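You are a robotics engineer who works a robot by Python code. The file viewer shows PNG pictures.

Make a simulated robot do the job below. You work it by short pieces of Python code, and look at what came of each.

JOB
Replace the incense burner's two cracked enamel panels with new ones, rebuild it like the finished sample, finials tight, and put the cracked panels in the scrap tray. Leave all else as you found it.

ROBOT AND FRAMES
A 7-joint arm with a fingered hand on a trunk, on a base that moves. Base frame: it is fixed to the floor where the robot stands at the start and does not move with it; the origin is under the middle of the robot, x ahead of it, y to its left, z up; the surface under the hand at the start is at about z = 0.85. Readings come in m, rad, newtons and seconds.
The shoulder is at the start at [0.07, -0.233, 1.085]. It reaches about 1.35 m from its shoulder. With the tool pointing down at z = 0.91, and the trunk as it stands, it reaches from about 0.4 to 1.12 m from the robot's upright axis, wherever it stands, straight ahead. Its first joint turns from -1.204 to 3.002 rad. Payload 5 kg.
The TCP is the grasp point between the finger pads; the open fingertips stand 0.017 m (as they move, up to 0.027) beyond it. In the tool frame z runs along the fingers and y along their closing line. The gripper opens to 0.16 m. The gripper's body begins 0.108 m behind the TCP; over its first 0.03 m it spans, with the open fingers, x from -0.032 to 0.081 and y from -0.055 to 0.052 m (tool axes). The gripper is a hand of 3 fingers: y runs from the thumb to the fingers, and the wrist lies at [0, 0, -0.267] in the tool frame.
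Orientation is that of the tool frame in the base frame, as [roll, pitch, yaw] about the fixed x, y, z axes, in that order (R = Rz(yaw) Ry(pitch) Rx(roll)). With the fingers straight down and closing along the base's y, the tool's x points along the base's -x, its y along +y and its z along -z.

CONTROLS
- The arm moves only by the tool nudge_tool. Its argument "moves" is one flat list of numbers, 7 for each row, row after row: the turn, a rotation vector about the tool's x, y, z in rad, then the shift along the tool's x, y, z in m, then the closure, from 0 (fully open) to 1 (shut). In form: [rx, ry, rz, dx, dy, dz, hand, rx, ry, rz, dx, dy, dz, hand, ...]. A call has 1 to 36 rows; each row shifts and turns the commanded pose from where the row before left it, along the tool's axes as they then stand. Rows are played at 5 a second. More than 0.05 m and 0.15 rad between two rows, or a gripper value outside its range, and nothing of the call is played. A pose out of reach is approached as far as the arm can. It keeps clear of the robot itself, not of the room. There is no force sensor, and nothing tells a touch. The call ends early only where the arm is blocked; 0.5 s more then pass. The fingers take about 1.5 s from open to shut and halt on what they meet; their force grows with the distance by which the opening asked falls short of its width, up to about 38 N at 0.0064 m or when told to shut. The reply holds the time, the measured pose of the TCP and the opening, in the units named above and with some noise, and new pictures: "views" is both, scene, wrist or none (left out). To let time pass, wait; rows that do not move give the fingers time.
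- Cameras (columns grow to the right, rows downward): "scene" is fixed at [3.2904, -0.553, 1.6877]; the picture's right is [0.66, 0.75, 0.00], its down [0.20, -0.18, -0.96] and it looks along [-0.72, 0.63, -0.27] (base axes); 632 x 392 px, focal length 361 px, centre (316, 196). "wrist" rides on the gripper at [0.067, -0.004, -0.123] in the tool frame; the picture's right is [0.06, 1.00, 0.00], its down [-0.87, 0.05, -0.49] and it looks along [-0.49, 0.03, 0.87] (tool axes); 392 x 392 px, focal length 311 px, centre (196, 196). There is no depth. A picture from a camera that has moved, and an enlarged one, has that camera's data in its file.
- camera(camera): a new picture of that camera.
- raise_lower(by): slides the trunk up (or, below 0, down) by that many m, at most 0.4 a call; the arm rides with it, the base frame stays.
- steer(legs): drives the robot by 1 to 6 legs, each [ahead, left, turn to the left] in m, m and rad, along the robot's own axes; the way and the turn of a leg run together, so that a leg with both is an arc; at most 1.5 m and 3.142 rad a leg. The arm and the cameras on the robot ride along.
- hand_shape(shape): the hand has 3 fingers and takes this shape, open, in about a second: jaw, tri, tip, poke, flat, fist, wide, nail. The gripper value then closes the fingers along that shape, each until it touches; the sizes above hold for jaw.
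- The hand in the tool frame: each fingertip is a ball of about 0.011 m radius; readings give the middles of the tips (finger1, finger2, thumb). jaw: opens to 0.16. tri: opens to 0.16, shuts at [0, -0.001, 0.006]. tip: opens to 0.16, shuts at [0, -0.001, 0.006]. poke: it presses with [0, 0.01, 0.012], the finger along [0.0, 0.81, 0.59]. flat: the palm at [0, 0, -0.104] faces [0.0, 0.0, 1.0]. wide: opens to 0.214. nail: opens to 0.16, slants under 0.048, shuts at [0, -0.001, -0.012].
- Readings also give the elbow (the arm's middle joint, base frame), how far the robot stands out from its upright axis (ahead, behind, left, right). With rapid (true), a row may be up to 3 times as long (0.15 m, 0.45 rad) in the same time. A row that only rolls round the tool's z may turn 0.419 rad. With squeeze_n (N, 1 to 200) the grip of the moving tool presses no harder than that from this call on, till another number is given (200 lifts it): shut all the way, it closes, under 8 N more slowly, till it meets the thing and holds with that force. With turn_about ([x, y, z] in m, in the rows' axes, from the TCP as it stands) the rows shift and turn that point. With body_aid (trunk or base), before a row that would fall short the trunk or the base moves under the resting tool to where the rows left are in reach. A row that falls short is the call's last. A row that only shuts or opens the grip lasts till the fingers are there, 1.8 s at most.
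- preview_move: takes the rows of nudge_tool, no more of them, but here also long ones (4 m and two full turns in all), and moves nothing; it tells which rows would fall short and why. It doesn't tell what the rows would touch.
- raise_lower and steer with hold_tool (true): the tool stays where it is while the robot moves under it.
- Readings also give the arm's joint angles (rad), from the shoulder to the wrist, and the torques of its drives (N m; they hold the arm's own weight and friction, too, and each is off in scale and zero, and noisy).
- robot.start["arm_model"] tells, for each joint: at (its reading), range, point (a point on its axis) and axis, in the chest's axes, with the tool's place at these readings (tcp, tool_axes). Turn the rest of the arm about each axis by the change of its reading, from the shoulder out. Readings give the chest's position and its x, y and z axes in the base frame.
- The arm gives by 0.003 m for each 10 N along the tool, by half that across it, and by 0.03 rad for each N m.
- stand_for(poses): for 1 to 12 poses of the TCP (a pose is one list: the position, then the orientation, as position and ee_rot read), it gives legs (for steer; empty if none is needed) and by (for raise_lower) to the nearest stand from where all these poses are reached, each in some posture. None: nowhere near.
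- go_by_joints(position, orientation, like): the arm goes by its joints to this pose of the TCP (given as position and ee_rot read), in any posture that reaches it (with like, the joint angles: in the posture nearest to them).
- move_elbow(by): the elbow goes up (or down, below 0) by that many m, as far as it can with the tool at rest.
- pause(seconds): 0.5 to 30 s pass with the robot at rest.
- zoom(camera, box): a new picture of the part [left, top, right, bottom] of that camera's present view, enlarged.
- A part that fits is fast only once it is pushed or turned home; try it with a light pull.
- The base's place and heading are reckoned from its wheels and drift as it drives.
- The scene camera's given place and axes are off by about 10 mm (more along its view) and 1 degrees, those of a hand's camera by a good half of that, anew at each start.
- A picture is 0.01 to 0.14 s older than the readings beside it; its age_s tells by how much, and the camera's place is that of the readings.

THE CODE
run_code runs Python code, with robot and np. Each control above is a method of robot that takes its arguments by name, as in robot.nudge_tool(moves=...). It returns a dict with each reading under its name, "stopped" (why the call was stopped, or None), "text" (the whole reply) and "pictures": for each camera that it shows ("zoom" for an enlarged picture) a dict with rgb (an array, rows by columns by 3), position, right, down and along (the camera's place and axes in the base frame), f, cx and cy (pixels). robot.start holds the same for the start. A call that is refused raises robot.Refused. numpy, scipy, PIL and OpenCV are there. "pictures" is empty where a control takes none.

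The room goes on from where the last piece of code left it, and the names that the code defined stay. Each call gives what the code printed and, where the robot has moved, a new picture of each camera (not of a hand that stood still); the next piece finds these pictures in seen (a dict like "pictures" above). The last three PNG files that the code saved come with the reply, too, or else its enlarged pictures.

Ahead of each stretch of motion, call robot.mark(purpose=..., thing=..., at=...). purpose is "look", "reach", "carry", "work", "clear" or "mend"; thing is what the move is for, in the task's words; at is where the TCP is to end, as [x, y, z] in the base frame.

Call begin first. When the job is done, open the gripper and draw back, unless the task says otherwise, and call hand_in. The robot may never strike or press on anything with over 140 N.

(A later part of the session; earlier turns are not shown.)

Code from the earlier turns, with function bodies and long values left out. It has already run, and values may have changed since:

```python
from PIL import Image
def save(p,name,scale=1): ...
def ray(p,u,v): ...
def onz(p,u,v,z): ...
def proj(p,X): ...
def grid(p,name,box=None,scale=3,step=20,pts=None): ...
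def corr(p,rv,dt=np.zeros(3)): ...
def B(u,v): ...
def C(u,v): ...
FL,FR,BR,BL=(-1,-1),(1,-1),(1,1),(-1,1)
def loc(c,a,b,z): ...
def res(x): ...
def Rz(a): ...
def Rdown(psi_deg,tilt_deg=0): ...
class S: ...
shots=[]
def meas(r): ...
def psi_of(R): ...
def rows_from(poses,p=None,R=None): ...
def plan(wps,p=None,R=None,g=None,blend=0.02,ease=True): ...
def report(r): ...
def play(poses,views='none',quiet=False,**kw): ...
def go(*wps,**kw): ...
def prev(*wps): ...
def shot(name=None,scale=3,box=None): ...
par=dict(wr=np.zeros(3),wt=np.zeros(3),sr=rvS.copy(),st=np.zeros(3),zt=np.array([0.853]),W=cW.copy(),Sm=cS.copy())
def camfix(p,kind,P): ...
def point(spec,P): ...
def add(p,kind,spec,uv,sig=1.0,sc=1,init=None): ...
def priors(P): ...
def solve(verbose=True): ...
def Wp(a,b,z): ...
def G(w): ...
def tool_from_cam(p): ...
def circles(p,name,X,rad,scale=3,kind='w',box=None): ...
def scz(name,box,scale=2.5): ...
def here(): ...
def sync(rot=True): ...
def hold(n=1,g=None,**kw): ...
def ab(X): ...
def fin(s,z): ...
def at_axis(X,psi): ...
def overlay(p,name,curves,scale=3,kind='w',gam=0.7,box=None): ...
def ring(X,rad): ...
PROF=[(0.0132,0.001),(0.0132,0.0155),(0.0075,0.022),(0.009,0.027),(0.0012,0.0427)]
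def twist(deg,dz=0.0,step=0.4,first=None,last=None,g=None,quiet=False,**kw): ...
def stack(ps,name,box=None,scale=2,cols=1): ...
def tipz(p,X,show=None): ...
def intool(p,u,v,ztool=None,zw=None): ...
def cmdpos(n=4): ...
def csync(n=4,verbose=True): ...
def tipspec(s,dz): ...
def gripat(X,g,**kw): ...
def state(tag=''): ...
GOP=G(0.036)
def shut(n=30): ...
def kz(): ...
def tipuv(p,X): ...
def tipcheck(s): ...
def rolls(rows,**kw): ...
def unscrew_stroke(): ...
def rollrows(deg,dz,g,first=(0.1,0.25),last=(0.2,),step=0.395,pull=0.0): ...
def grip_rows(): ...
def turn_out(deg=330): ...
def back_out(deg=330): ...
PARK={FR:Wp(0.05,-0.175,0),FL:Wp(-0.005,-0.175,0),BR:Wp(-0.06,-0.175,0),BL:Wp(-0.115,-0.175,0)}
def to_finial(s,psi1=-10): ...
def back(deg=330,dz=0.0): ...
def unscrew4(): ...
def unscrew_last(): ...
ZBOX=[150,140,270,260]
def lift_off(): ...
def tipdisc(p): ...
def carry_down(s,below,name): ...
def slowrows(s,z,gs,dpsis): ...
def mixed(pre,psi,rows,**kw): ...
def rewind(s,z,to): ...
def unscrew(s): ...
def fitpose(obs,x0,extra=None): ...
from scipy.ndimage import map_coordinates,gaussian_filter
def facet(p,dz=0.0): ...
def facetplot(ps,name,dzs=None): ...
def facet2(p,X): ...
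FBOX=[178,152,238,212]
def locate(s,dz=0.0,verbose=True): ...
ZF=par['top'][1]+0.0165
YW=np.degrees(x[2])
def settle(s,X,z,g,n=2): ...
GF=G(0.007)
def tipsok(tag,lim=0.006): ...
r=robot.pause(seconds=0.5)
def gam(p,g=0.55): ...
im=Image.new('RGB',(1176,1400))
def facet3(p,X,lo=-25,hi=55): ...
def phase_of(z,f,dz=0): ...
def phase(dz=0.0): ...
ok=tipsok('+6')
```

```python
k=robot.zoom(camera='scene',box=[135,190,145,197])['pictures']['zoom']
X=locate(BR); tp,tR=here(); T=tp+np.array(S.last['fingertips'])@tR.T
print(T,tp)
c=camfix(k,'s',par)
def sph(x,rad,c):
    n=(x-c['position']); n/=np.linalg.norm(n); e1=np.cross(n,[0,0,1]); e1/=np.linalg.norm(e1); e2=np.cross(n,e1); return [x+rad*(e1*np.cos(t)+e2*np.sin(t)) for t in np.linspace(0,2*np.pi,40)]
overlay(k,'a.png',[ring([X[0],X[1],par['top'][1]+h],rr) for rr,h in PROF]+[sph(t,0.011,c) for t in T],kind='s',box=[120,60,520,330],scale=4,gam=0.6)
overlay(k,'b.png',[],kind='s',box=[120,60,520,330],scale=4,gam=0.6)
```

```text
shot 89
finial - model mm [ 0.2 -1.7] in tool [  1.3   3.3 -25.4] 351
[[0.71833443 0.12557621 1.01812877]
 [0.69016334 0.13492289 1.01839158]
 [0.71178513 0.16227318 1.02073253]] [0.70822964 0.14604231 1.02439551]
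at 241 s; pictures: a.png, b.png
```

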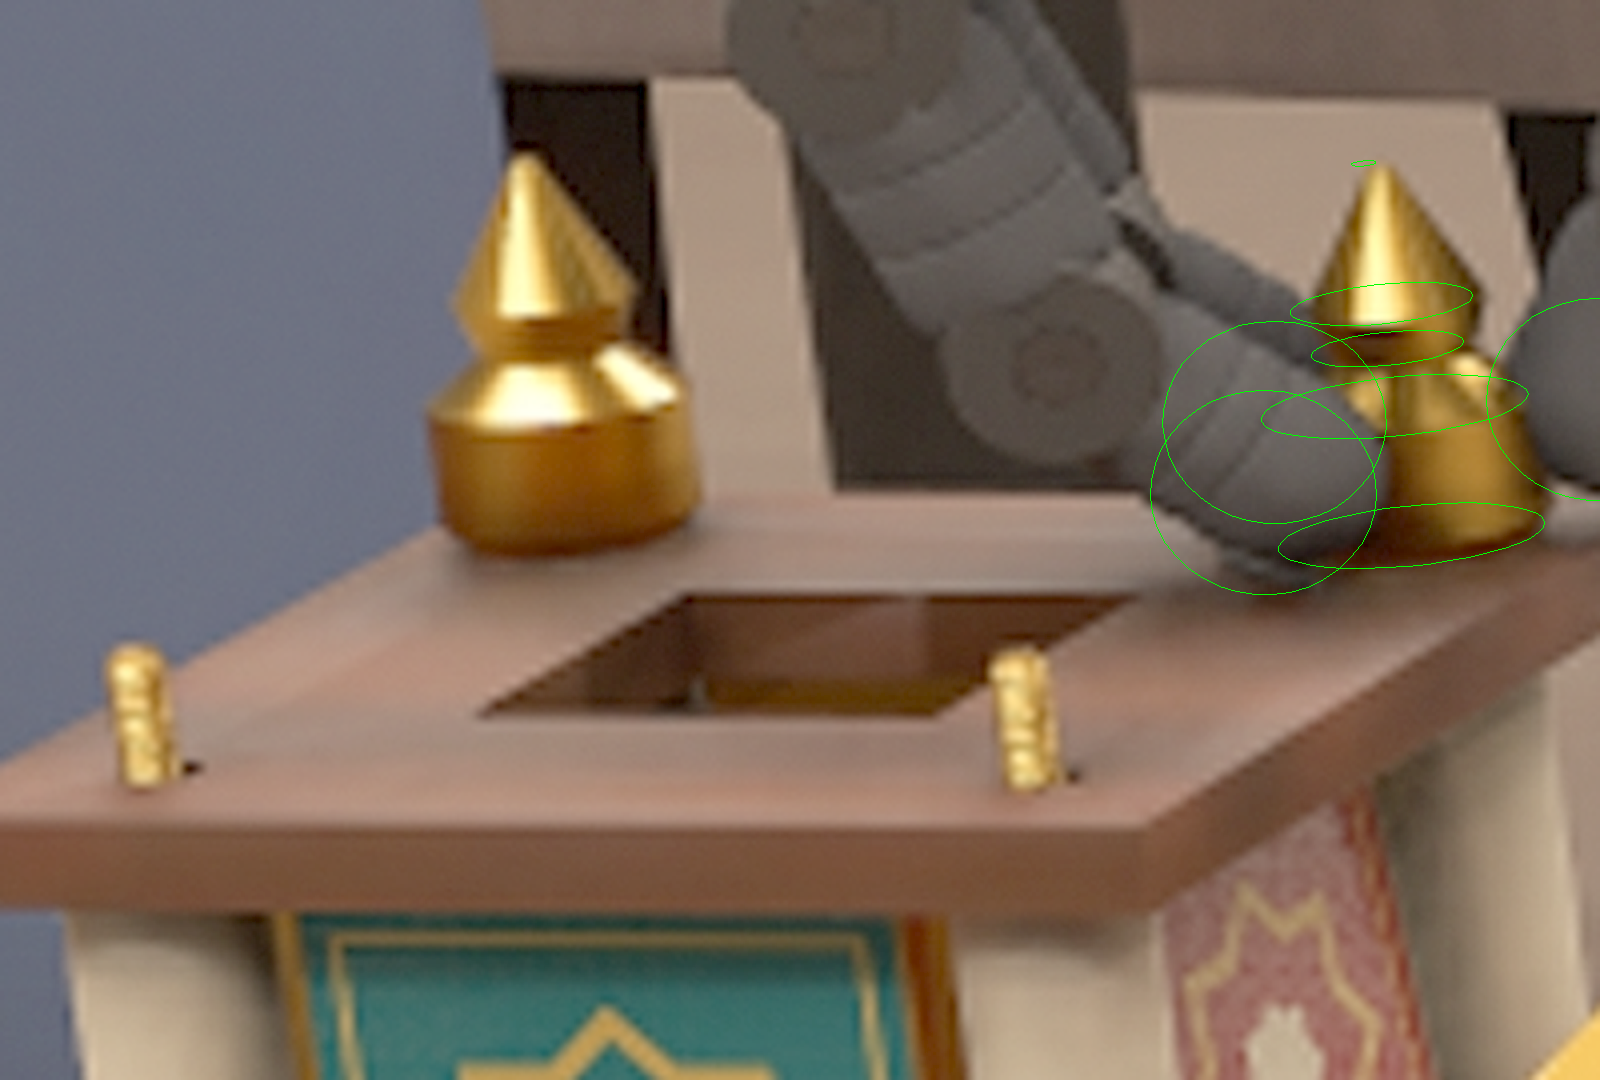

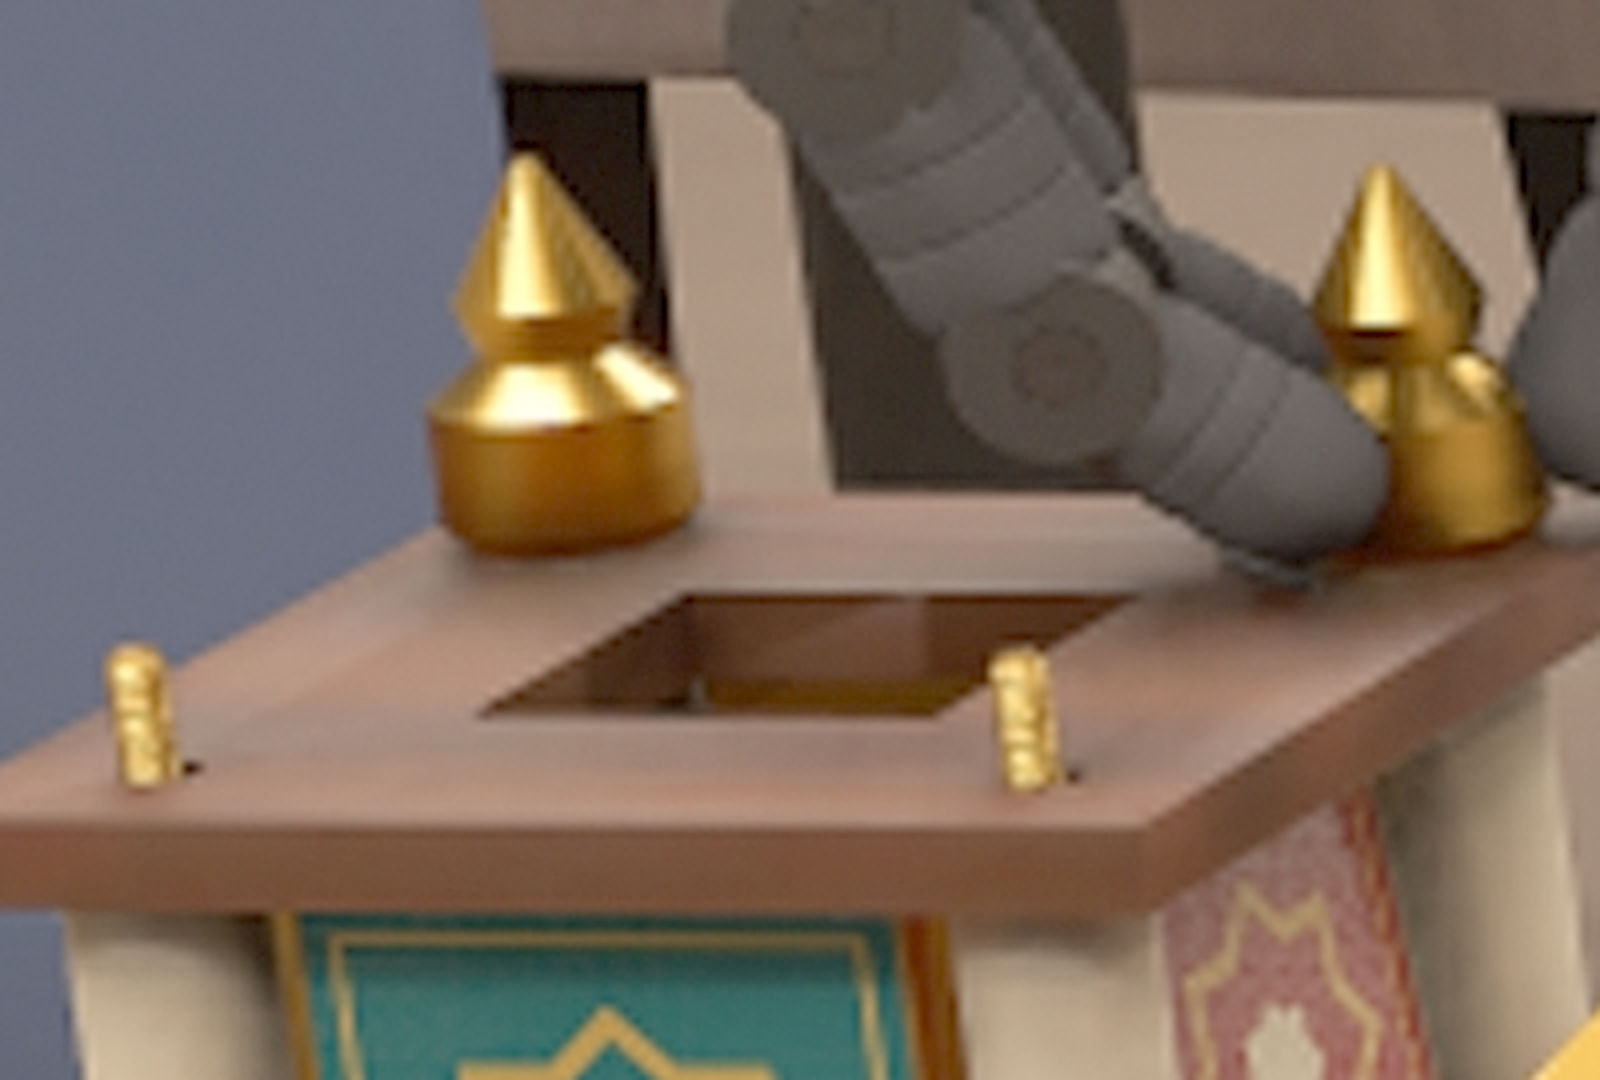

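```python
robot.mark(purpose='mend',thing='third finial (grip anew)',at=list(fin(BR,1.027)))
COFF=np.array([0.0,0.004,0])
play([(S.p+[0,0,0.001],S.R,GOP),(S.p+[0,0,0.002],S.R,GOP),(S.p+[0,0,0.0025],S.R,GOP),(S.p+[0,0,0.0025],S.R,GOP)],quiet=True); tipsok('open')
X=locate(BR); settle(BR,X,1.0272,GOP,2); tipsok('set'); X=locate(BR)
r=hold(1,g=GF,squeeze_n=24,quiet=True); r=robot.pause(seconds=0.5); S.last=r
ok=tipsok('shut'); locate(BR); phase(); grid(shots[-2],'a.png',scale=2)
```

```text
open t 242.8 psi 166.043 act-cmd [-1.  -0.9  1.2] z 1.0283 w 0.037 q [2.517, -0.024, -2.267, 1.665, -0.754, 0.874, -1.176] tq [57.82, 13.65, 7.63, -11.67, -0.11, 0.25, 0.24]
   tips [ 0.0285  0.0287 -0.0301] [0.0063 0.0052 0.0048]
shot 90
finial - model mm [-0.8 -1.2] in tool [ -0.9   3.1 -21.5] 327
set t 243.6 psi 166.043 act-cmd [ 0.7 -0.9 -0. ] z 1.026 w 0.037 q [2.515, -0.026, -2.267, 1.665, -0.752, 0.873, -1.175] tq [57.43, 14.79, 8.26, -11.25, -0.15, 0.07, 0.23]
   tips [ 0.0285  0.0287 -0.0301] [0.0063 0.0052 0.0048]
shot 91
finial - model mm [ 0.8 -1.9] in tool [  0.    4.6 -23.8] 341
shut t 245.8 psi 166.043 act-cmd [ 0.5 -0.8 -0.5] z 1.0255 w 0.0196 q [2.513, -0.026, -2.265, 1.665, -0.752, 0.873, -1.173] tq [61.59, 14.87, 9.55, -13.16, 0.23, -0.32, 0.21]
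   tips [ 0.0186  0.0179 -0.0169] [0.0054 0.005  0.0027]
shot 92
finial - model mm [ 0.7 -1.8] in tool [  0.2   4.6 -24.3] 338
shot 93
shot 94
   facets {'ph': 4.8, 'hand': -14.0, 'rel': 6.0, 'amp': 31, 'fit': 6, 'span': 45}
at 246 s; pictures: scene, wrist, a.png
```

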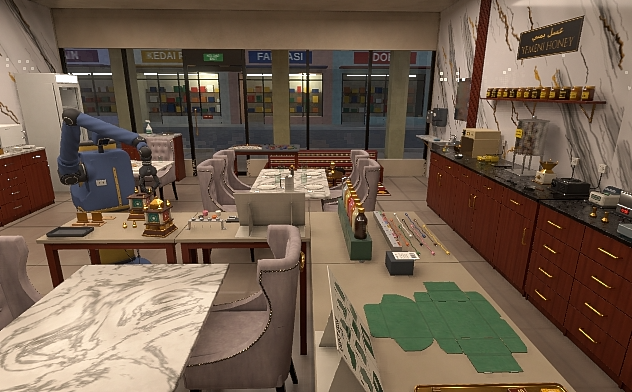

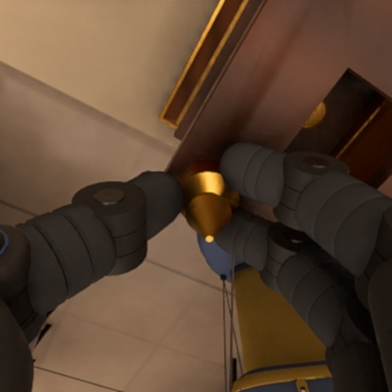

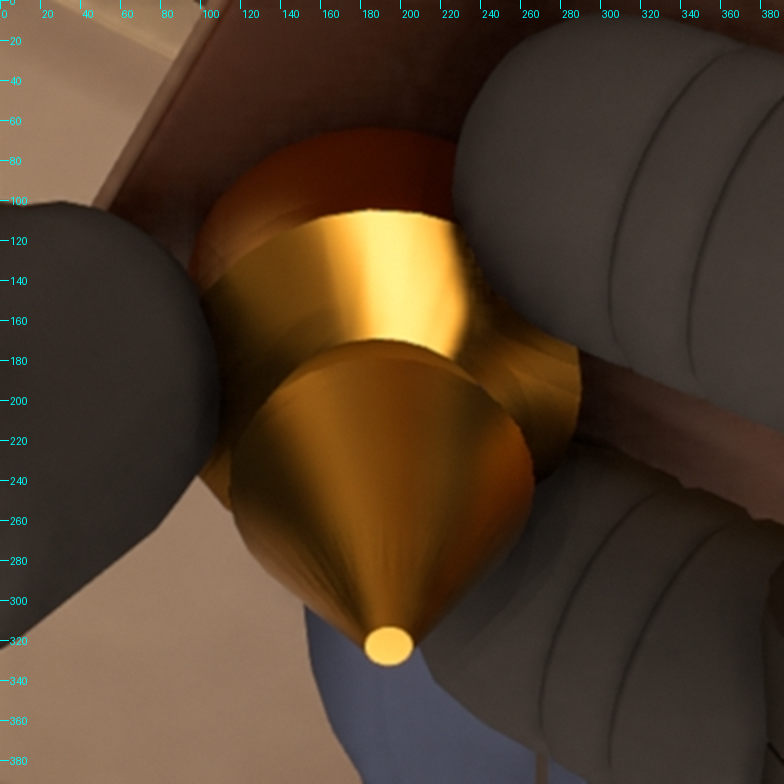

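```python
COFF=np.array([0.0,0.0046,0]); robot.mark(purpose='work',thing='third finial (unscrew)',at=list(S.p))
rolls([(0.06,0,GF),(0.10,0,GF)]); ok=tipsok('+9'); phase(); grid(shots[-2],'b.png',scale=2)
```

```text
+9 t 246.6 psi 175.21 act-cmd [-0.4  0.4 -0.1] z 1.026 w 0.0194 q [2.527, -0.033, -2.288, 1.669, -0.714, 0.883, -1.307] tq [61.63, 16.4, 9.25, -13.16, 0.3, -0.15, -0.1]
   tips [ 0.0185  0.0176 -0.0169] [0.0064 0.0055 0.0027]
shot 95
shot 96
   facets {'ph': 5.3, 'hand': -5.2, 'rel': 10.5, 'amp': 30, 'fit': 5, 'span': 42}
at 247 s; pictures: scene, wrist, b.png
```

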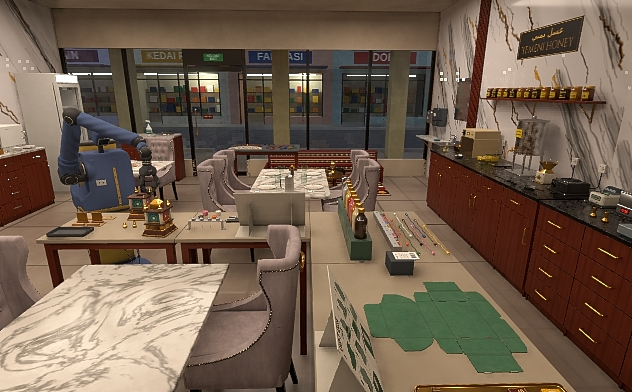

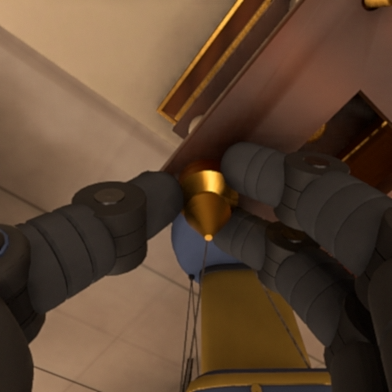

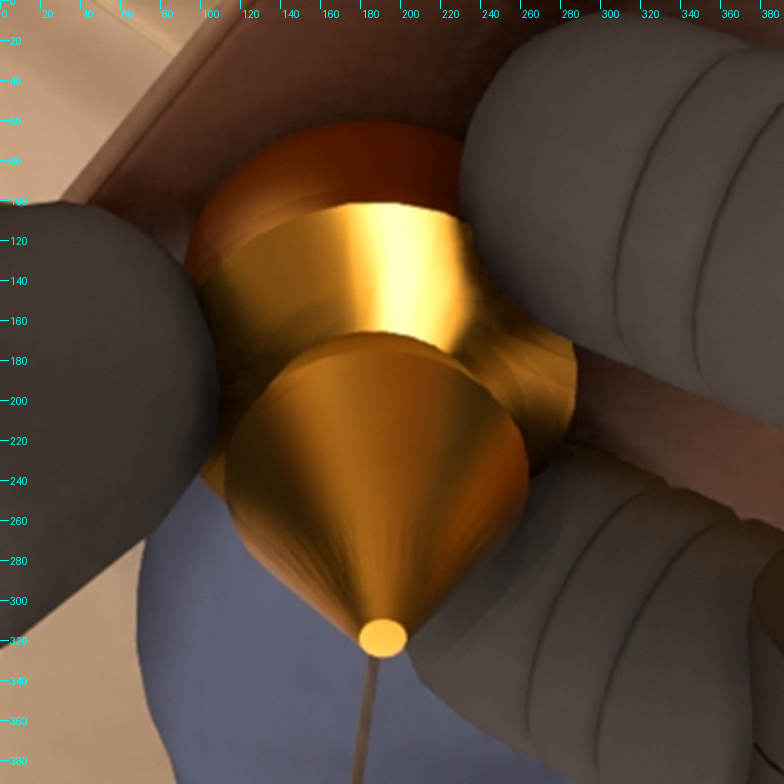

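```python
r=hold(3,g=GF,squeeze_n=30,quiet=True); ok=tipsok('30N')
if ok:
    rolls([(0.14,0,GF),(0.197,0,GF)]); ok=tipsok('+19.3'); phase(); grid(shots[-2],'b.png',scale=2)
pa=shot('a.png')
```

```text
30N t 247.2 psi 175.21 act-cmd [ 1.4 -1.7 -0.2] z 1.0259 w 0.0184 q [2.527, -0.033, -2.286, 1.669, -0.714, 0.883, -1.306] tq [61.23, 16.45, 9.35, -13.36, 0.11, -0.21, -0.1]
   tips [ 0.0185  0.0176 -0.0169] [0.0064 0.0055 0.0027]
+19.3 t 248.0 psi 194.519 act-cmd [ 0.4 -1.3  0.6] z 1.0266 w 0.0175 q [2.525, -0.028, -2.278, 1.674, -0.724, 0.874, -1.637] tq [58.92, 15.08, 9.26, -12.38, 0.27, 0.09, -0.28]
   tips [ 0.0181  0.0176 -0.0169] [0.0059 0.0055 0.0027]
shot 97
shot 98
   facets {'ph': 1.4, 'hand': 13.7, 'rel': 0.5, 'amp': 30, 'fit': 7, 'span': 36}
shot 99
at 248 s; pictures: scene, wrist, b.png, a.png
```

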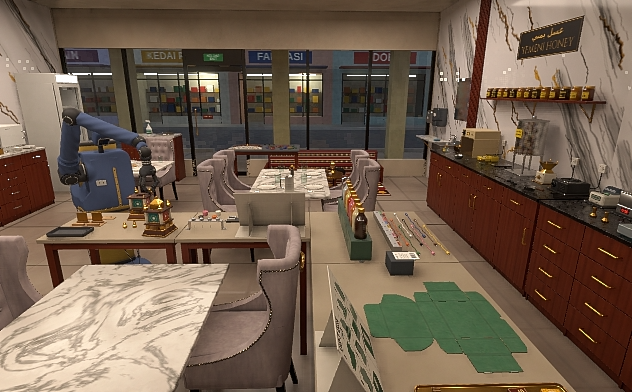

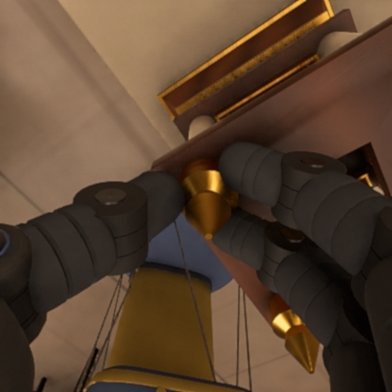

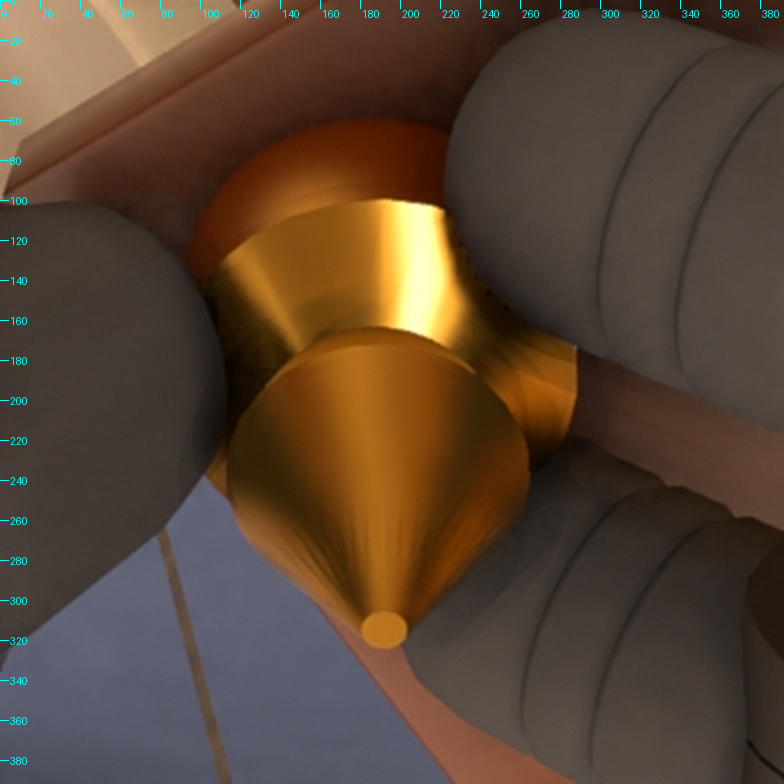

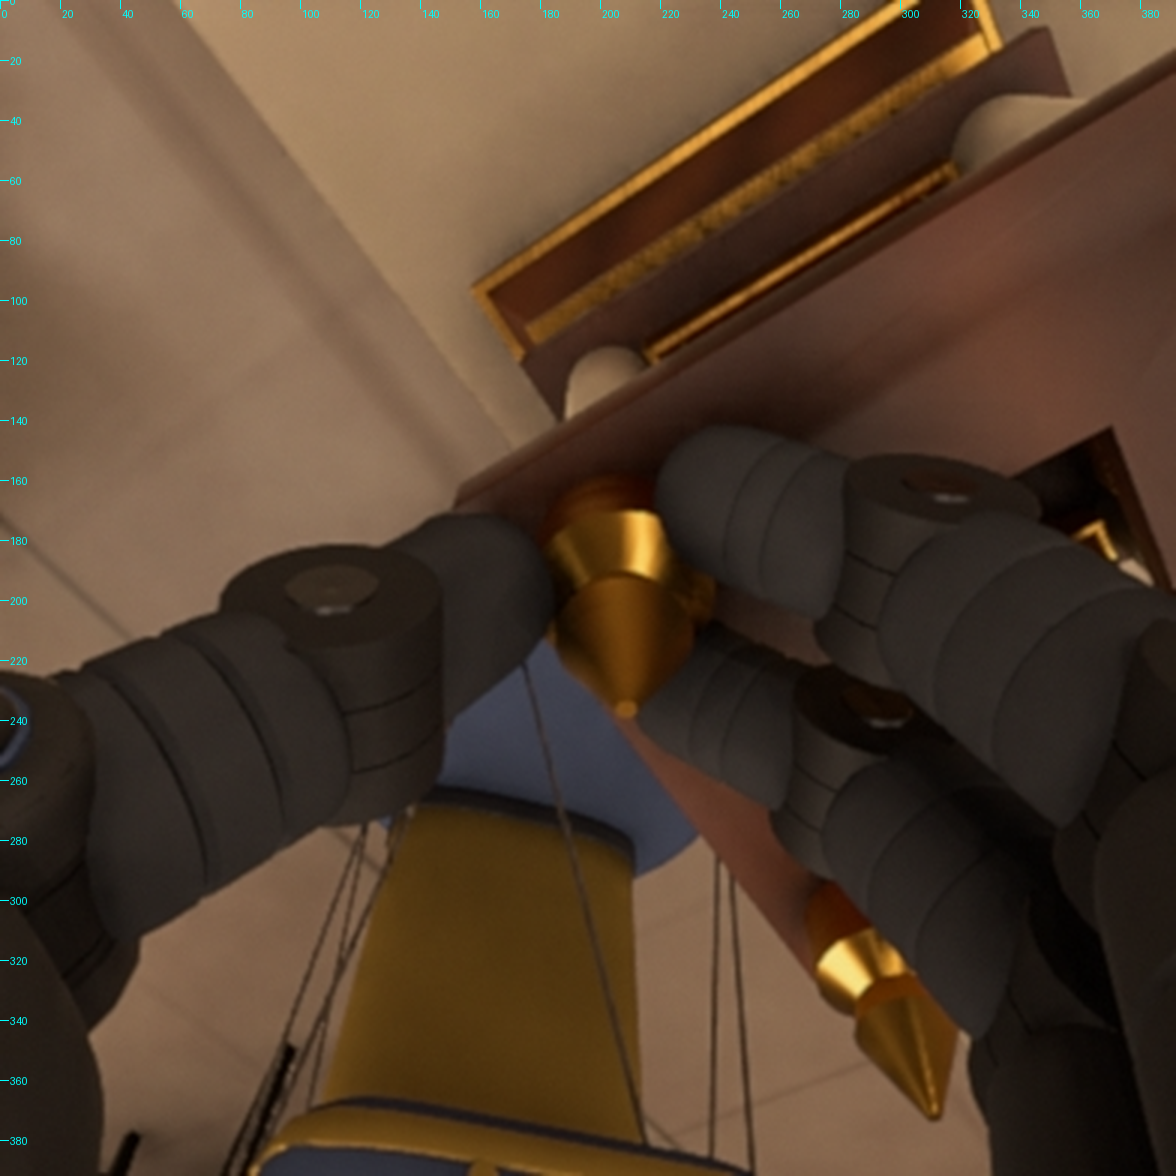

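```python
kb=kz()
obs=[(pa,'w','baset',BR,(472,289),3,1),(pa,'w','tip',BL,(935,1114),3,1),(pa,'w','tip',BR,(626,709),3,1),(pa,'w','floor',FR,(1047,27),3,2),(pa,'w','hole',FR,(1113,425),3,2)]
x=fitpose(obs,par['W']); print(par['W'],YW); grid(kb,'c.png',scale=2.5)
```

```text
[0.7147 0.077 ] yaw 49.69 [] res [ 0.3  0.3 -0.2 -0.3  0.3 -0.2 -0.9  0.4  0.1 -0. ]
[0.7135989  0.07907308 0.86359427] 49.48030681898484
at 248 s; pictures: c.png
```

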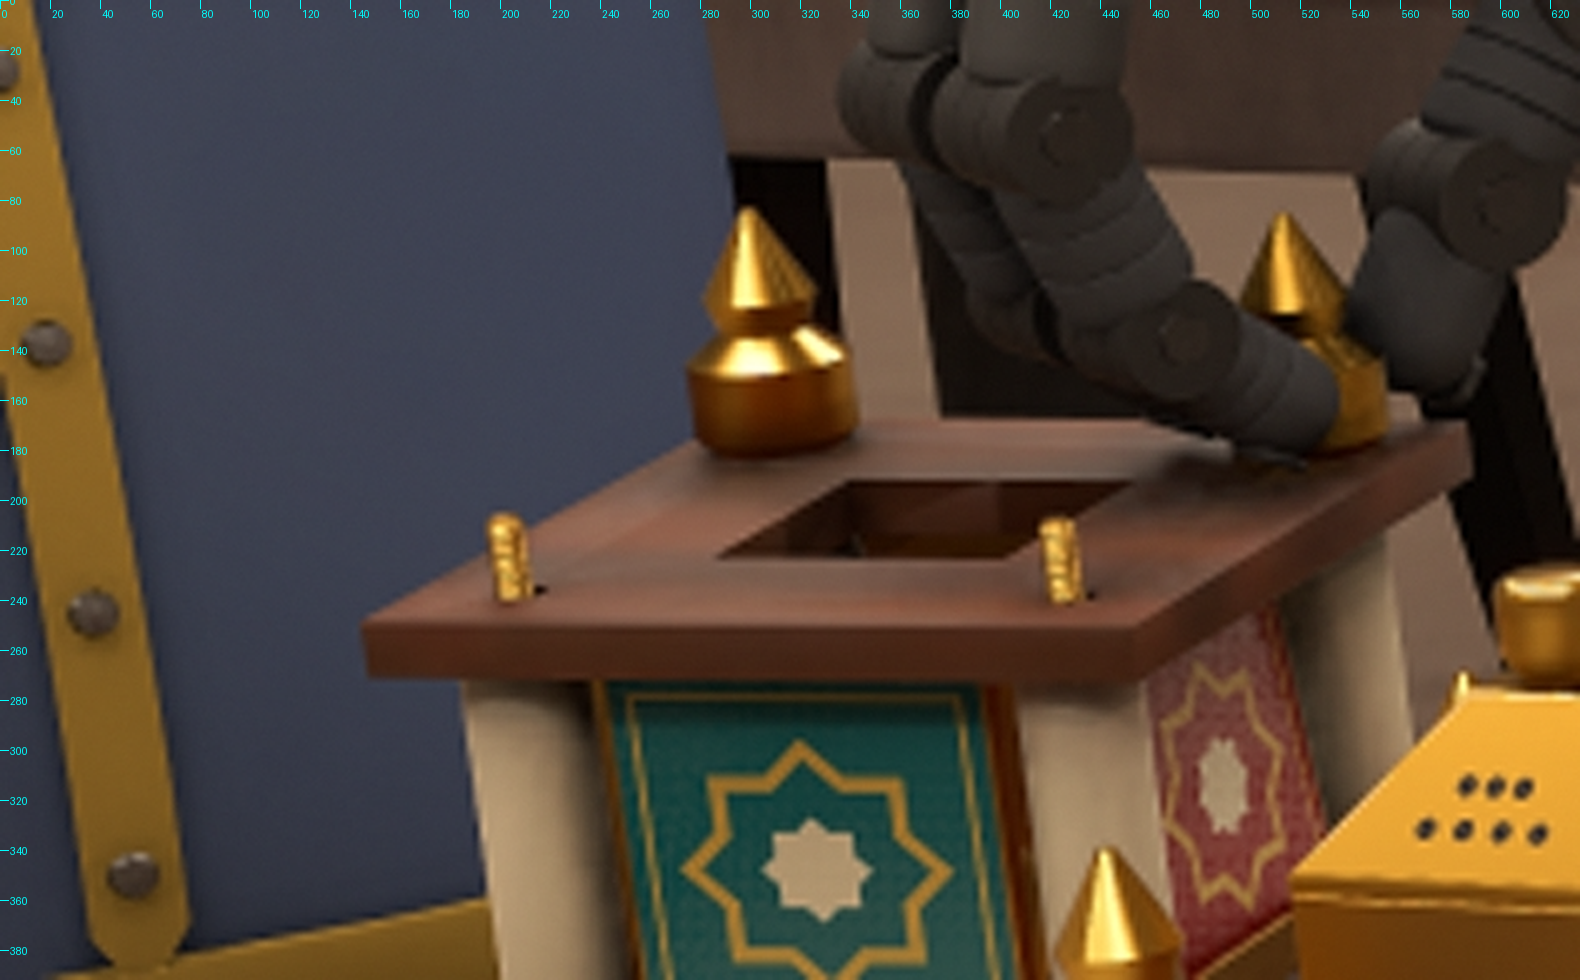

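```python
par['W']=x[:3].copy(); YW=np.degrees(x[2])
rolls([(0.14,0,GF),(0.197,0,GF)]); ok=tipsok('+19.3'); phase()
if ok:
    rolls([(0.14,0,GF),(0.25,0,GF),(0.2,0,GF)]); ok=tipsok('+34'); phase()
grid(shots[-2],'b.png',scale=2)
```

```text
+19.3 t 248.9 psi 213.828 act-cmd [ 0.2 -2.1  0.3] z 1.0264 w 0.0174 q [2.531, -0.03, -2.283, 1.677, -0.716, 0.878, -1.976] tq [57.8, 14.67, 9.52, -11.85, 0.27, 0.61, -0.12]
   tips [ 0.0181  0.0176 -0.0169] [0.0059 0.0055 0.0027]
shot 100
shot 101
   facets {'ph': 9.4, 'hand': 33.4, 'rel': 1.7, 'amp': 23, 'fit': 6, 'span': 37}
+34 t 250.1 psi 247.633 act-cmd [ 1.2 -1.4  2. ] z 1.0281 w 0.0179 q [2.566, -0.052, -2.334, 1.691, -0.628, 0.894, -2.531] tq [56.91, 15.89, 9.32, -12.06, 0.57, 0.78, -0.11]
   tips [ 0.0181  0.0176 -0.0166] [0.0059 0.0055 0.0032]
shot 102
shot 103
   facets {'ph': 4.0, 'hand': 67.7, 'rel': 0.6, 'amp': 31, 'fit': 8, 'span': 49}
at 250 s; pictures: scene, wrist, b.png
```

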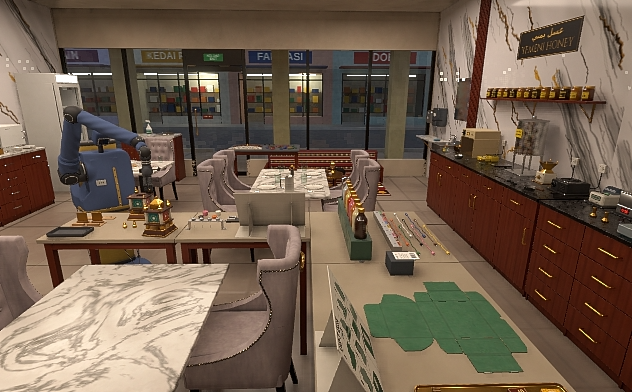

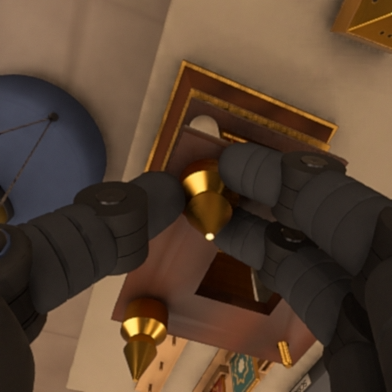

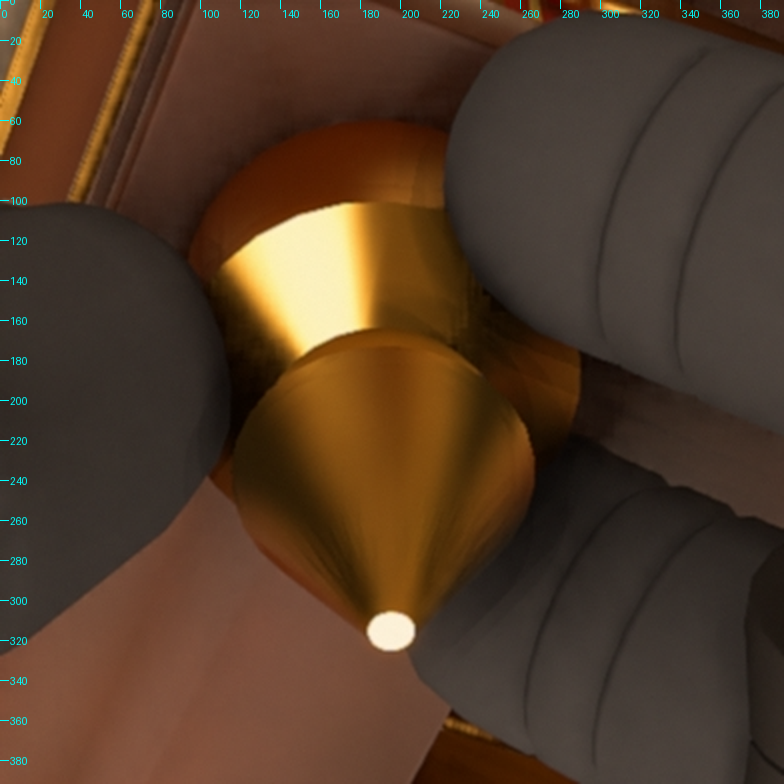

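```python
ZG=par['top'][1]+0.0194
def axis_fix(s,X):
    """shift the model so that finial s lies at the measured X"""
    par['W'][:2]+=0.7*(np.array(X)-fin(s,0))[:2]
def firm(n=30,wait=True):
    hold(1,g=GF,squeeze_n=n,quiet=True)
    if wait: S.last=robot.pause(seconds=0.5)
    t=np.array(S.last['fingertips']); ok=tipsok('   grip',0.004)
    return ok and t[:2,1].min()>0.0145
rewind(BR,ZG,-80); X=locate(BR,0.0002); state('back')
ok=firm(); phase(0.0002)
for d in (60,110,160):
    if not ok: break
    rolls(rollrows(d,d/360*0.001,GF)); ok=tipsok('+%d'%d,0.004); phase(0.0005)
grid(shots[-2],'b.png',scale=2)
```

```text
shot 104
finial - model mm [0.4 1.5] in tool [  1.    5.7 -23.1] 326
back t 255.3 psi -80.0 act-cmd [-0.6  0.4  0.3] z 1.0269 w 0.0353 q [2.241, 0.105, -1.855, 1.609, -1.34, 0.658, 2.878] tq [64.36, 7.74, 14.07, -8.67, -0.18, 0.14, 0.22]
   grip t 257.0 psi -80.0 act-cmd [ 0.5  1.5 -0.1] z 1.0266 w 0.0159 q [2.239, 0.106, -1.855, 1.611, -1.339, 0.656, 2.878] tq [65.76, 9.15, 14.31, -8.7, -0.37, 0.56, 0.2]
   tips [ 0.0207  0.0187 -0.0162] [0.0052 0.0056 0.0038]
shot 105
shot 106
   facets {'ph': 3.5, 'hand': 100.2, 'rel': 6.1, 'amp': 33, 'fit': 9, 'span': 73}
+60 t 258.3 psi -20.0 act-cmd [1.9 0.1 0.6] z 1.0274 w 0.0161 q [2.363, 0.068, -2.037, 1.637, -1.117, 0.763, 1.913] tq [63.58, 7.25, 15.36, -8.36, 0.44, 2.05, 0.21]
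   tips [ 0.0207  0.0164 -0.0156] [0.0052 0.0049 0.0026]
shot 107
shot 108
   facets {'ph': 1.2, 'hand': 159.4, 'rel': 8.9, 'amp': 28, 'fit': 7, 'span': 75}
at 258 s; pictures: scene, wrist, b.png
```

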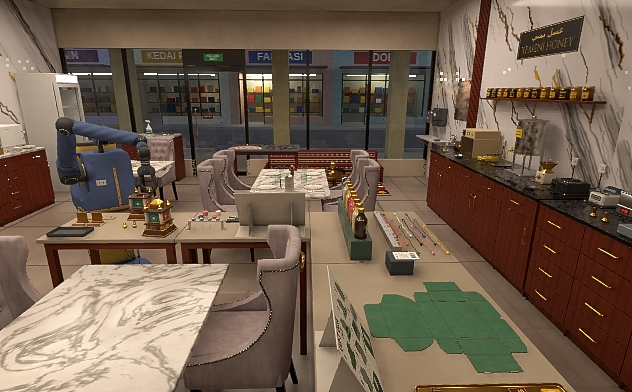

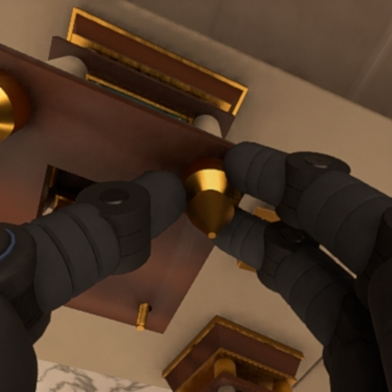

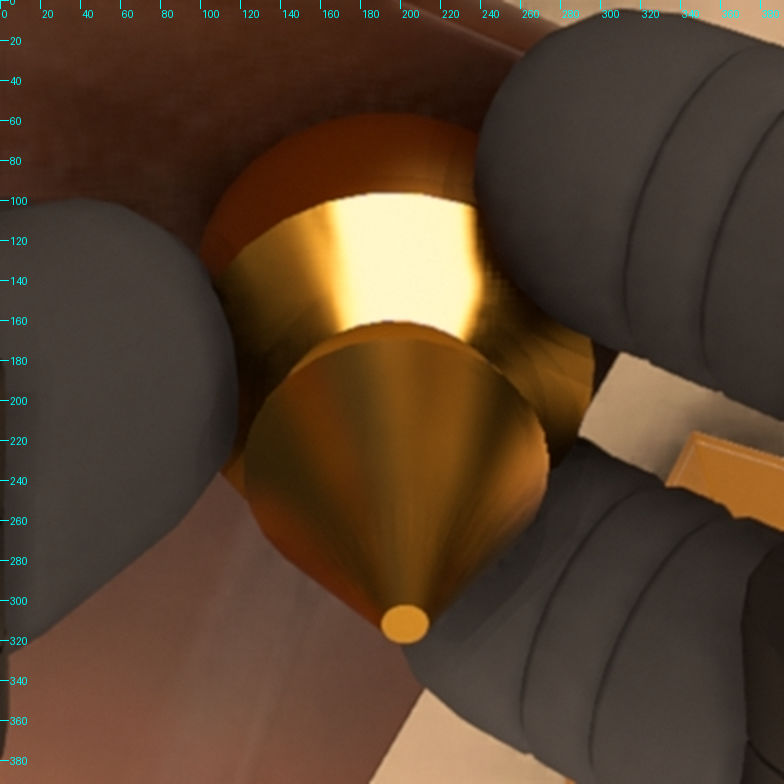

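```python
csync(3); tipsok('now')
p=shot('a.png',scale=2.5)
kz()
print(ZG,ZF,GF,GOP,COFF, fin(BR,ZG), S.p+S.R@COFF)
```

```text
csync [-0.1  0.  -1.2] [ 0.  0. -0.] actual-cmd [1.9 0.  1.7]
now t 258.3 psi -20.0 act-cmd [1.9 0.  1.7] z 1.0274 w 0.0161 q [2.363, 0.068, -2.037, 1.637, -1.117, 0.763, 1.913] tq [63.58, 7.25, 15.36, -8.36, 0.44, 2.05, 0.21]
   tips [ 0.0207  0.0164 -0.0156] [0.0052 0.0049 0.0026]
shot 109
1.0266482468451639 1.0237482468451637 0.95625 0.775 [0.     0.0046 0.    ] [0.70938023 0.14204268 1.02664825] [0.70929676 0.14208609 1.02564214]
at 258 s; pictures: scene, wrist, a.png
```

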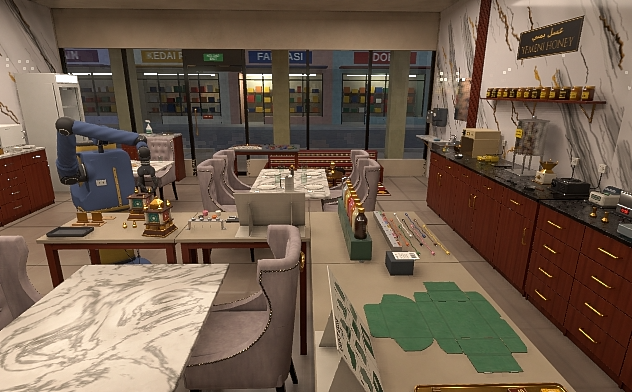

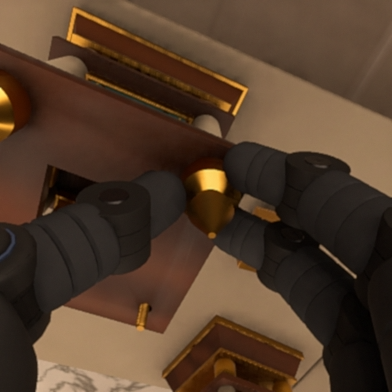

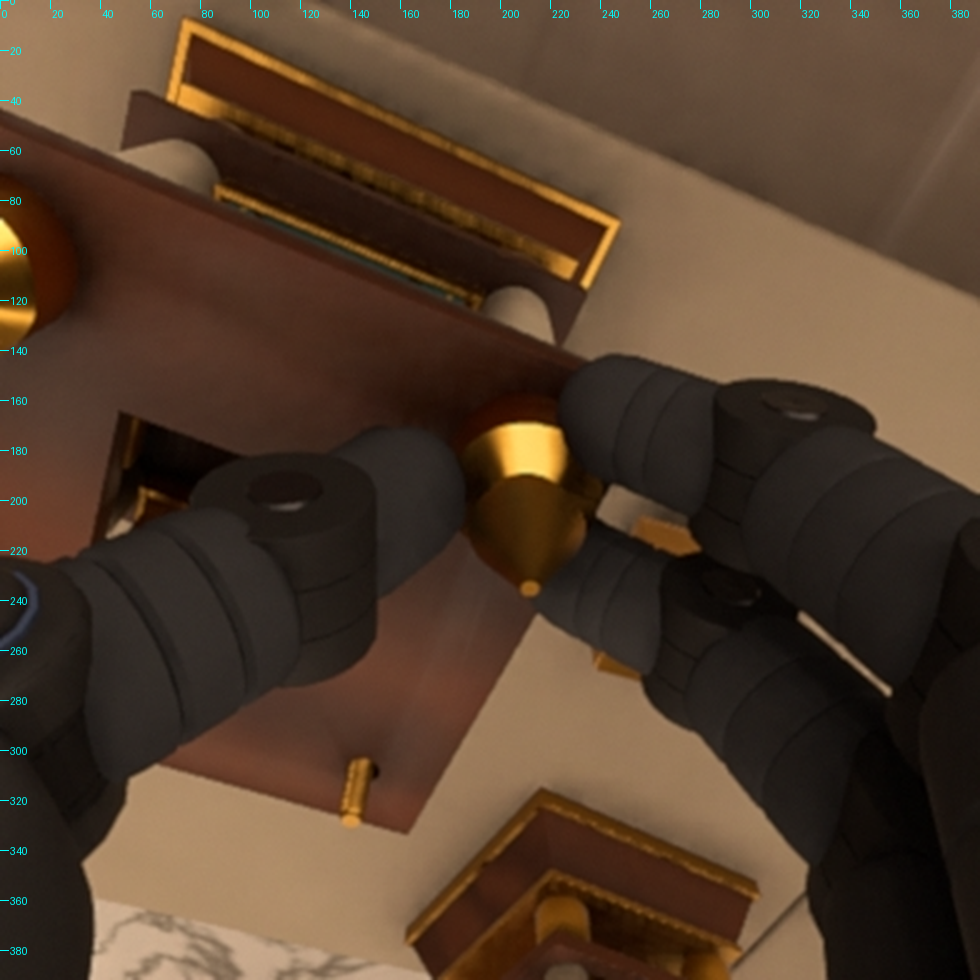

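```python
ZF=ZG
X=locate(BR,0.0003)
robot.mark(purpose='work',thing='third finial (unscrew)',at=list(fin(BR,ZG)))
rolls(rollrows(90,0.0004,GF,first=(0.08,0.16,0.25)),squeeze_n=22)
ok=tipsok('70',0.006)
if ok:
    rolls(rollrows(180,0.0005,GF),squeeze_n=22); tipsok('250',0.006)
X=locate(BR,0.001)
```

```text
shot 110
finial - model mm [1.8 1.1] in tool [  0.6   5.5 -22.7] 340
70 t 260.0 psi 70.0 act-cmd [-0.3  2.5  0.6] z 1.0266 w 0.0159 q [2.506, -0.017, -2.262, 1.66, -0.778, 0.873, 0.483] tq [59.11, 14.84, 8.02, -9.69, -0.81, 1.8, 0.32]
   tips [ 0.0207  0.0164 -0.0163] [0.0052 0.0049 0.0035]
250 t 262.3 psi 250.0 act-cmd [-0.8  0.7  0.5] z 1.027 w 0.0158 q [2.677, -0.164, -2.539, 1.71, -0.229, 0.948, -2.375] tq [53.28, 19.85, 2.88, -14.23, -0.07, -0.19, 0.25]
   tips [ 0.0207  0.0164 -0.0163] [0.0052 0.0049 0.0035]
shot 111
finial - model mm [0.  2.6] in tool [  2.    4.7 -23.8] 353
at 262 s; pictures: scene, wrist, 664_zoom.png, 669_zoom.png
```

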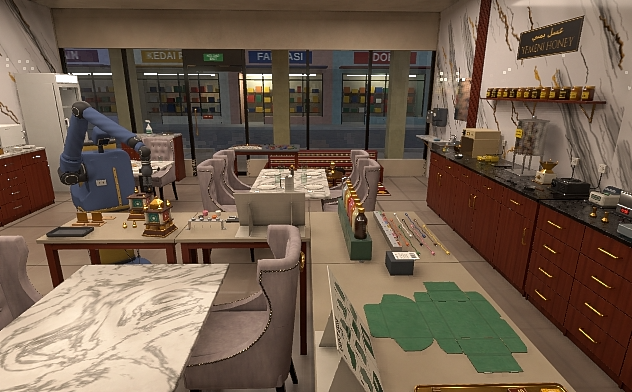

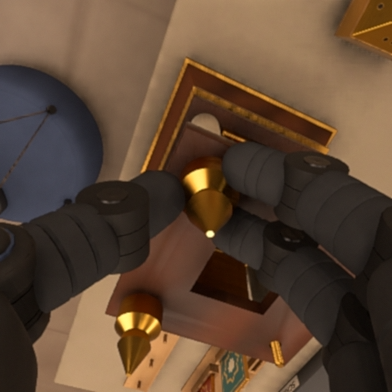

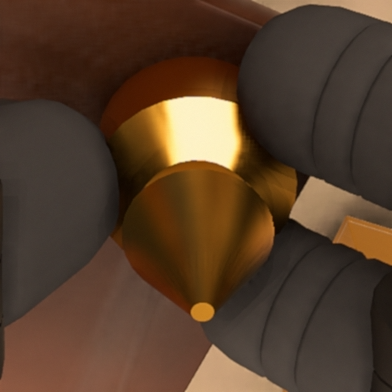

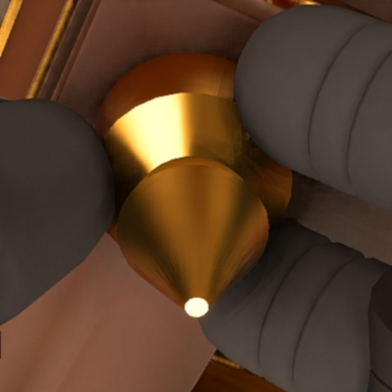

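```python
par['W'][:2]+=[0.0006,0.0015]
def stroke(s,z,a,b,n=20,pull=0.0,dz=None):
    rewind(s,z,a); sg=np.sign(b-a)
    rolls([(0.004*sg,0,GF)]*3,squeeze_n=n)
    t=np.array(S.last['fingertips'])
    if not tipsok('  grip',0.006): raise RuntimeError('grip')
    d=b-S.psi
    rolls(rollrows(d,d/360*0.001 if dz is None else dz,GF,pull=pull),squeeze_n=n)
    if not tipsok('  end',0.007): raise RuntimeError('grip end')
stroke(BR,ZG+0.0008,-80,250)
X=locate(BR,0.002)
```

```text
grip t 267.8 psi -79.312 act-cmd [-0.1  0.9 -0.5] z 1.027 w 0.0204 q [2.286, 0.089, -1.92, 1.616, -1.262, 0.698, 2.896] tq [63.47, 9.24, 14.3, -9.16, 0.02, 0.4, 0.16]
   tips [ 0.018   0.0185 -0.0179] [0.0042 0.0061 0.0031]
  end t 271.6 psi 250.0 act-cmd [ 0.1 -1.6  2.2] z 1.0306 w 0.0159 q [2.679, -0.168, -2.541, 1.703, -0.23, 0.955, -2.374] tq [52.01, 18.3, 4.52, -13.16, 0.44, -0.18, 0.2]
   tips [ 0.017   0.0177 -0.0172] [0.006  0.0064 0.003 ]
shot 112
finial - model mm [-0.6 -1.2] in tool [ -0.    3.8 -21.2] 333
at 272 s; pictures: scene, wrist, 684_zoom.png
```

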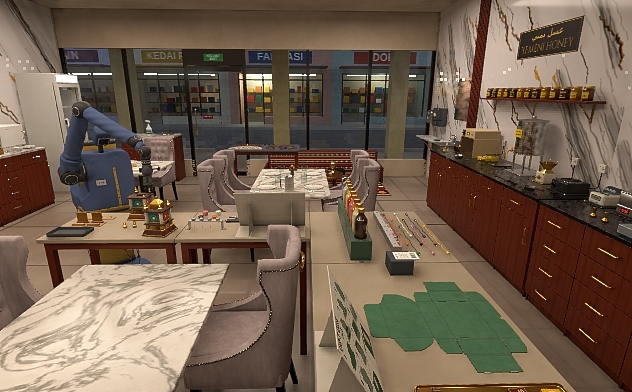

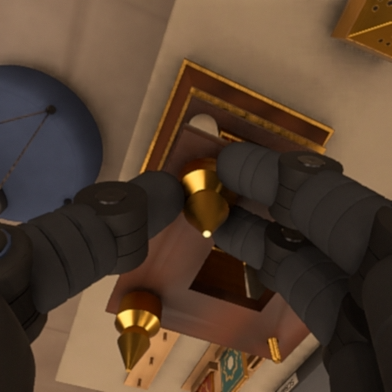

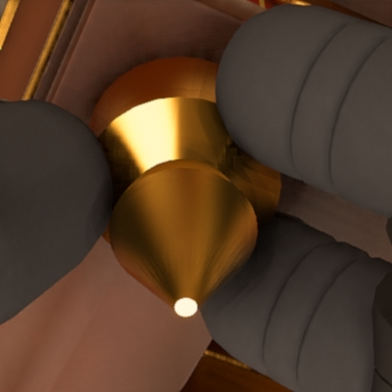

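```python
par['W'][:2]+=[-0.0002,-0.0006]
stroke(BR,ZG+0.001,-80,250)
stroke(BR,ZG+0.002,-80,250)
X=locate(BR,0.004)
```

```text
grip t 277.1 psi -79.312 act-cmd [-0.5  1.7 -0.5] z 1.0271 w 0.0156 q [2.286, 0.089, -1.92, 1.616, -1.264, 0.7, 2.899] tq [64.54, 9.61, 14.22, -9.78, 0.23, 0.11, 0.23]
   tips [ 0.018   0.0185 -0.0183] [0.0058 0.0057 0.0044]
  end t 280.9 psi 250.0 act-cmd [-0.6  0.3  0. ] z 1.0286 w 0.0155 q [2.681, -0.166, -2.539, 1.712, -0.23, 0.941, -2.372] tq [53.41, 19.53, 3.13, -13.35, -0.09, 0.3, 0.2]
   tips [ 0.018   0.0184 -0.0168] [0.0058 0.0052 0.003 ]
  grip t 286.4 psi -79.312 act-cmd [0.1 0.9 0.6] z 1.0293 w 0.018 q [2.283, 0.093, -1.915, 1.614, -1.271, 0.695, 2.892] tq [63.64, 9.1, 14.08, -9.15, -0.05, 0.36, 0.12]
   tips [ 0.0178  0.0193 -0.0172] [0.0063 0.0059 0.005 ]
  end t 290.3 psi 250.0 act-cmd [-0.6 -1.4  0.6] z 1.0302 w 0.0187 q [2.676, -0.161, -2.534, 1.705, -0.243, 0.951, -2.381] tq [54.34, 19.66, 3.74, -14.37, 0.03, -0.35, 0.19]
   tips [ 0.0178  0.0169 -0.0169] [0.0063 0.0051 0.0028]
shot 113
finial - model mm [-1.1 -0.2] in tool [  0.9   3.7 -23.6] 347
at 290 s; pictures: scene, wrist, 712_zoom.png
```

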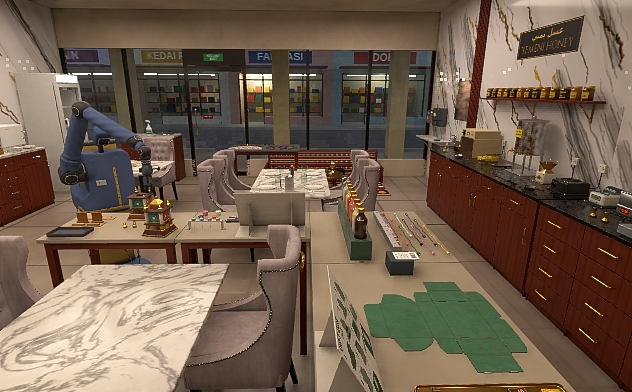

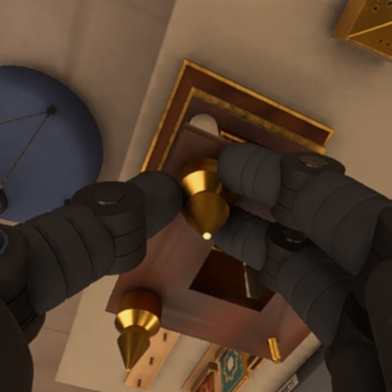

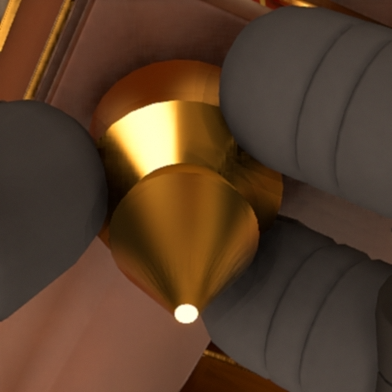

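```python
stroke(BR,ZG+0.0027,15,234,pull=0.0015)
csync(2); state('pre')
z0=here()[0][2]
robot.mark(purpose='carry',thing='third finial',at=list(PARK[BR]+[0,0,0.87]))
lift_off()
tipsok('lifted')
z=shot(box=ZBOX); u,v,n=tipdisc(z); print(u,v,n)
```

```text
grip t 295.4 psi 15.688 act-cmd [-1.4  1.  -0.7] z 1.0287 w 0.0175 q [2.325, 0.08, -1.983, 1.616, -1.194, 0.735, 1.246] tq [67.39, 11.75, 12.65, -11.17, -0.44, -0.27, 0.14]
   tips [ 0.019   0.0173 -0.0178] [0.0065 0.006  0.0043]
  end t 298.1 psi 234.0 act-cmd [-0.5 -1.1 -1.8] z 1.0297 w 0.0159 q [2.656, -0.14, -2.496, 1.702, -0.316, 0.946, -2.138] tq [58.61, 19.77, 5.73, -16.05, 0.57, -1.05, 0.34]
   tips [ 0.019   0.0173 -0.017 ] [0.0065 0.006  0.0046]
csync [-0.3  0.   0.4] [ 0.02 -0.    0.04] actual-cmd [-0.3 -1.1 -2.1]
pre t 298.1 psi 234.0 act-cmd [-0.3 -1.1 -2.1] z 1.0297 w 0.0159 q [2.656, -0.14, -2.496, 1.702, -0.316, 0.946, -2.138] tq [58.61, 19.77, 5.73, -16.05, 0.57, -1.05, 0.34]
try t 299.0 psi 234.0 act-cmd [-0.1 -1.6  0.9] z 1.0367 w 0.0152 q [2.644, -0.117, -2.459, 1.695, -0.389, 0.948, -2.176] tq [51.84, 15.94, 6.46, -11.75, 0.42, -0.1, 0.16]
lifted t 299.0 psi 234.0 act-cmd [-0.1 -1.6  0.9] z 1.0367 w 0.0152 q [2.644, -0.117, -2.459, 1.695, -0.389, 0.948, -2.176] tq [51.84, 15.94, 6.46, -11.75, 0.42, -0.1, 0.16]
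   tips [ 0.0172  0.0164 -0.0151] [0.0042 0.0062 0.0034]
shot 114
186.5870870870871 293.4309309309309 333
at 299 s; pictures: scene, wrist, 743_zoom.png
```

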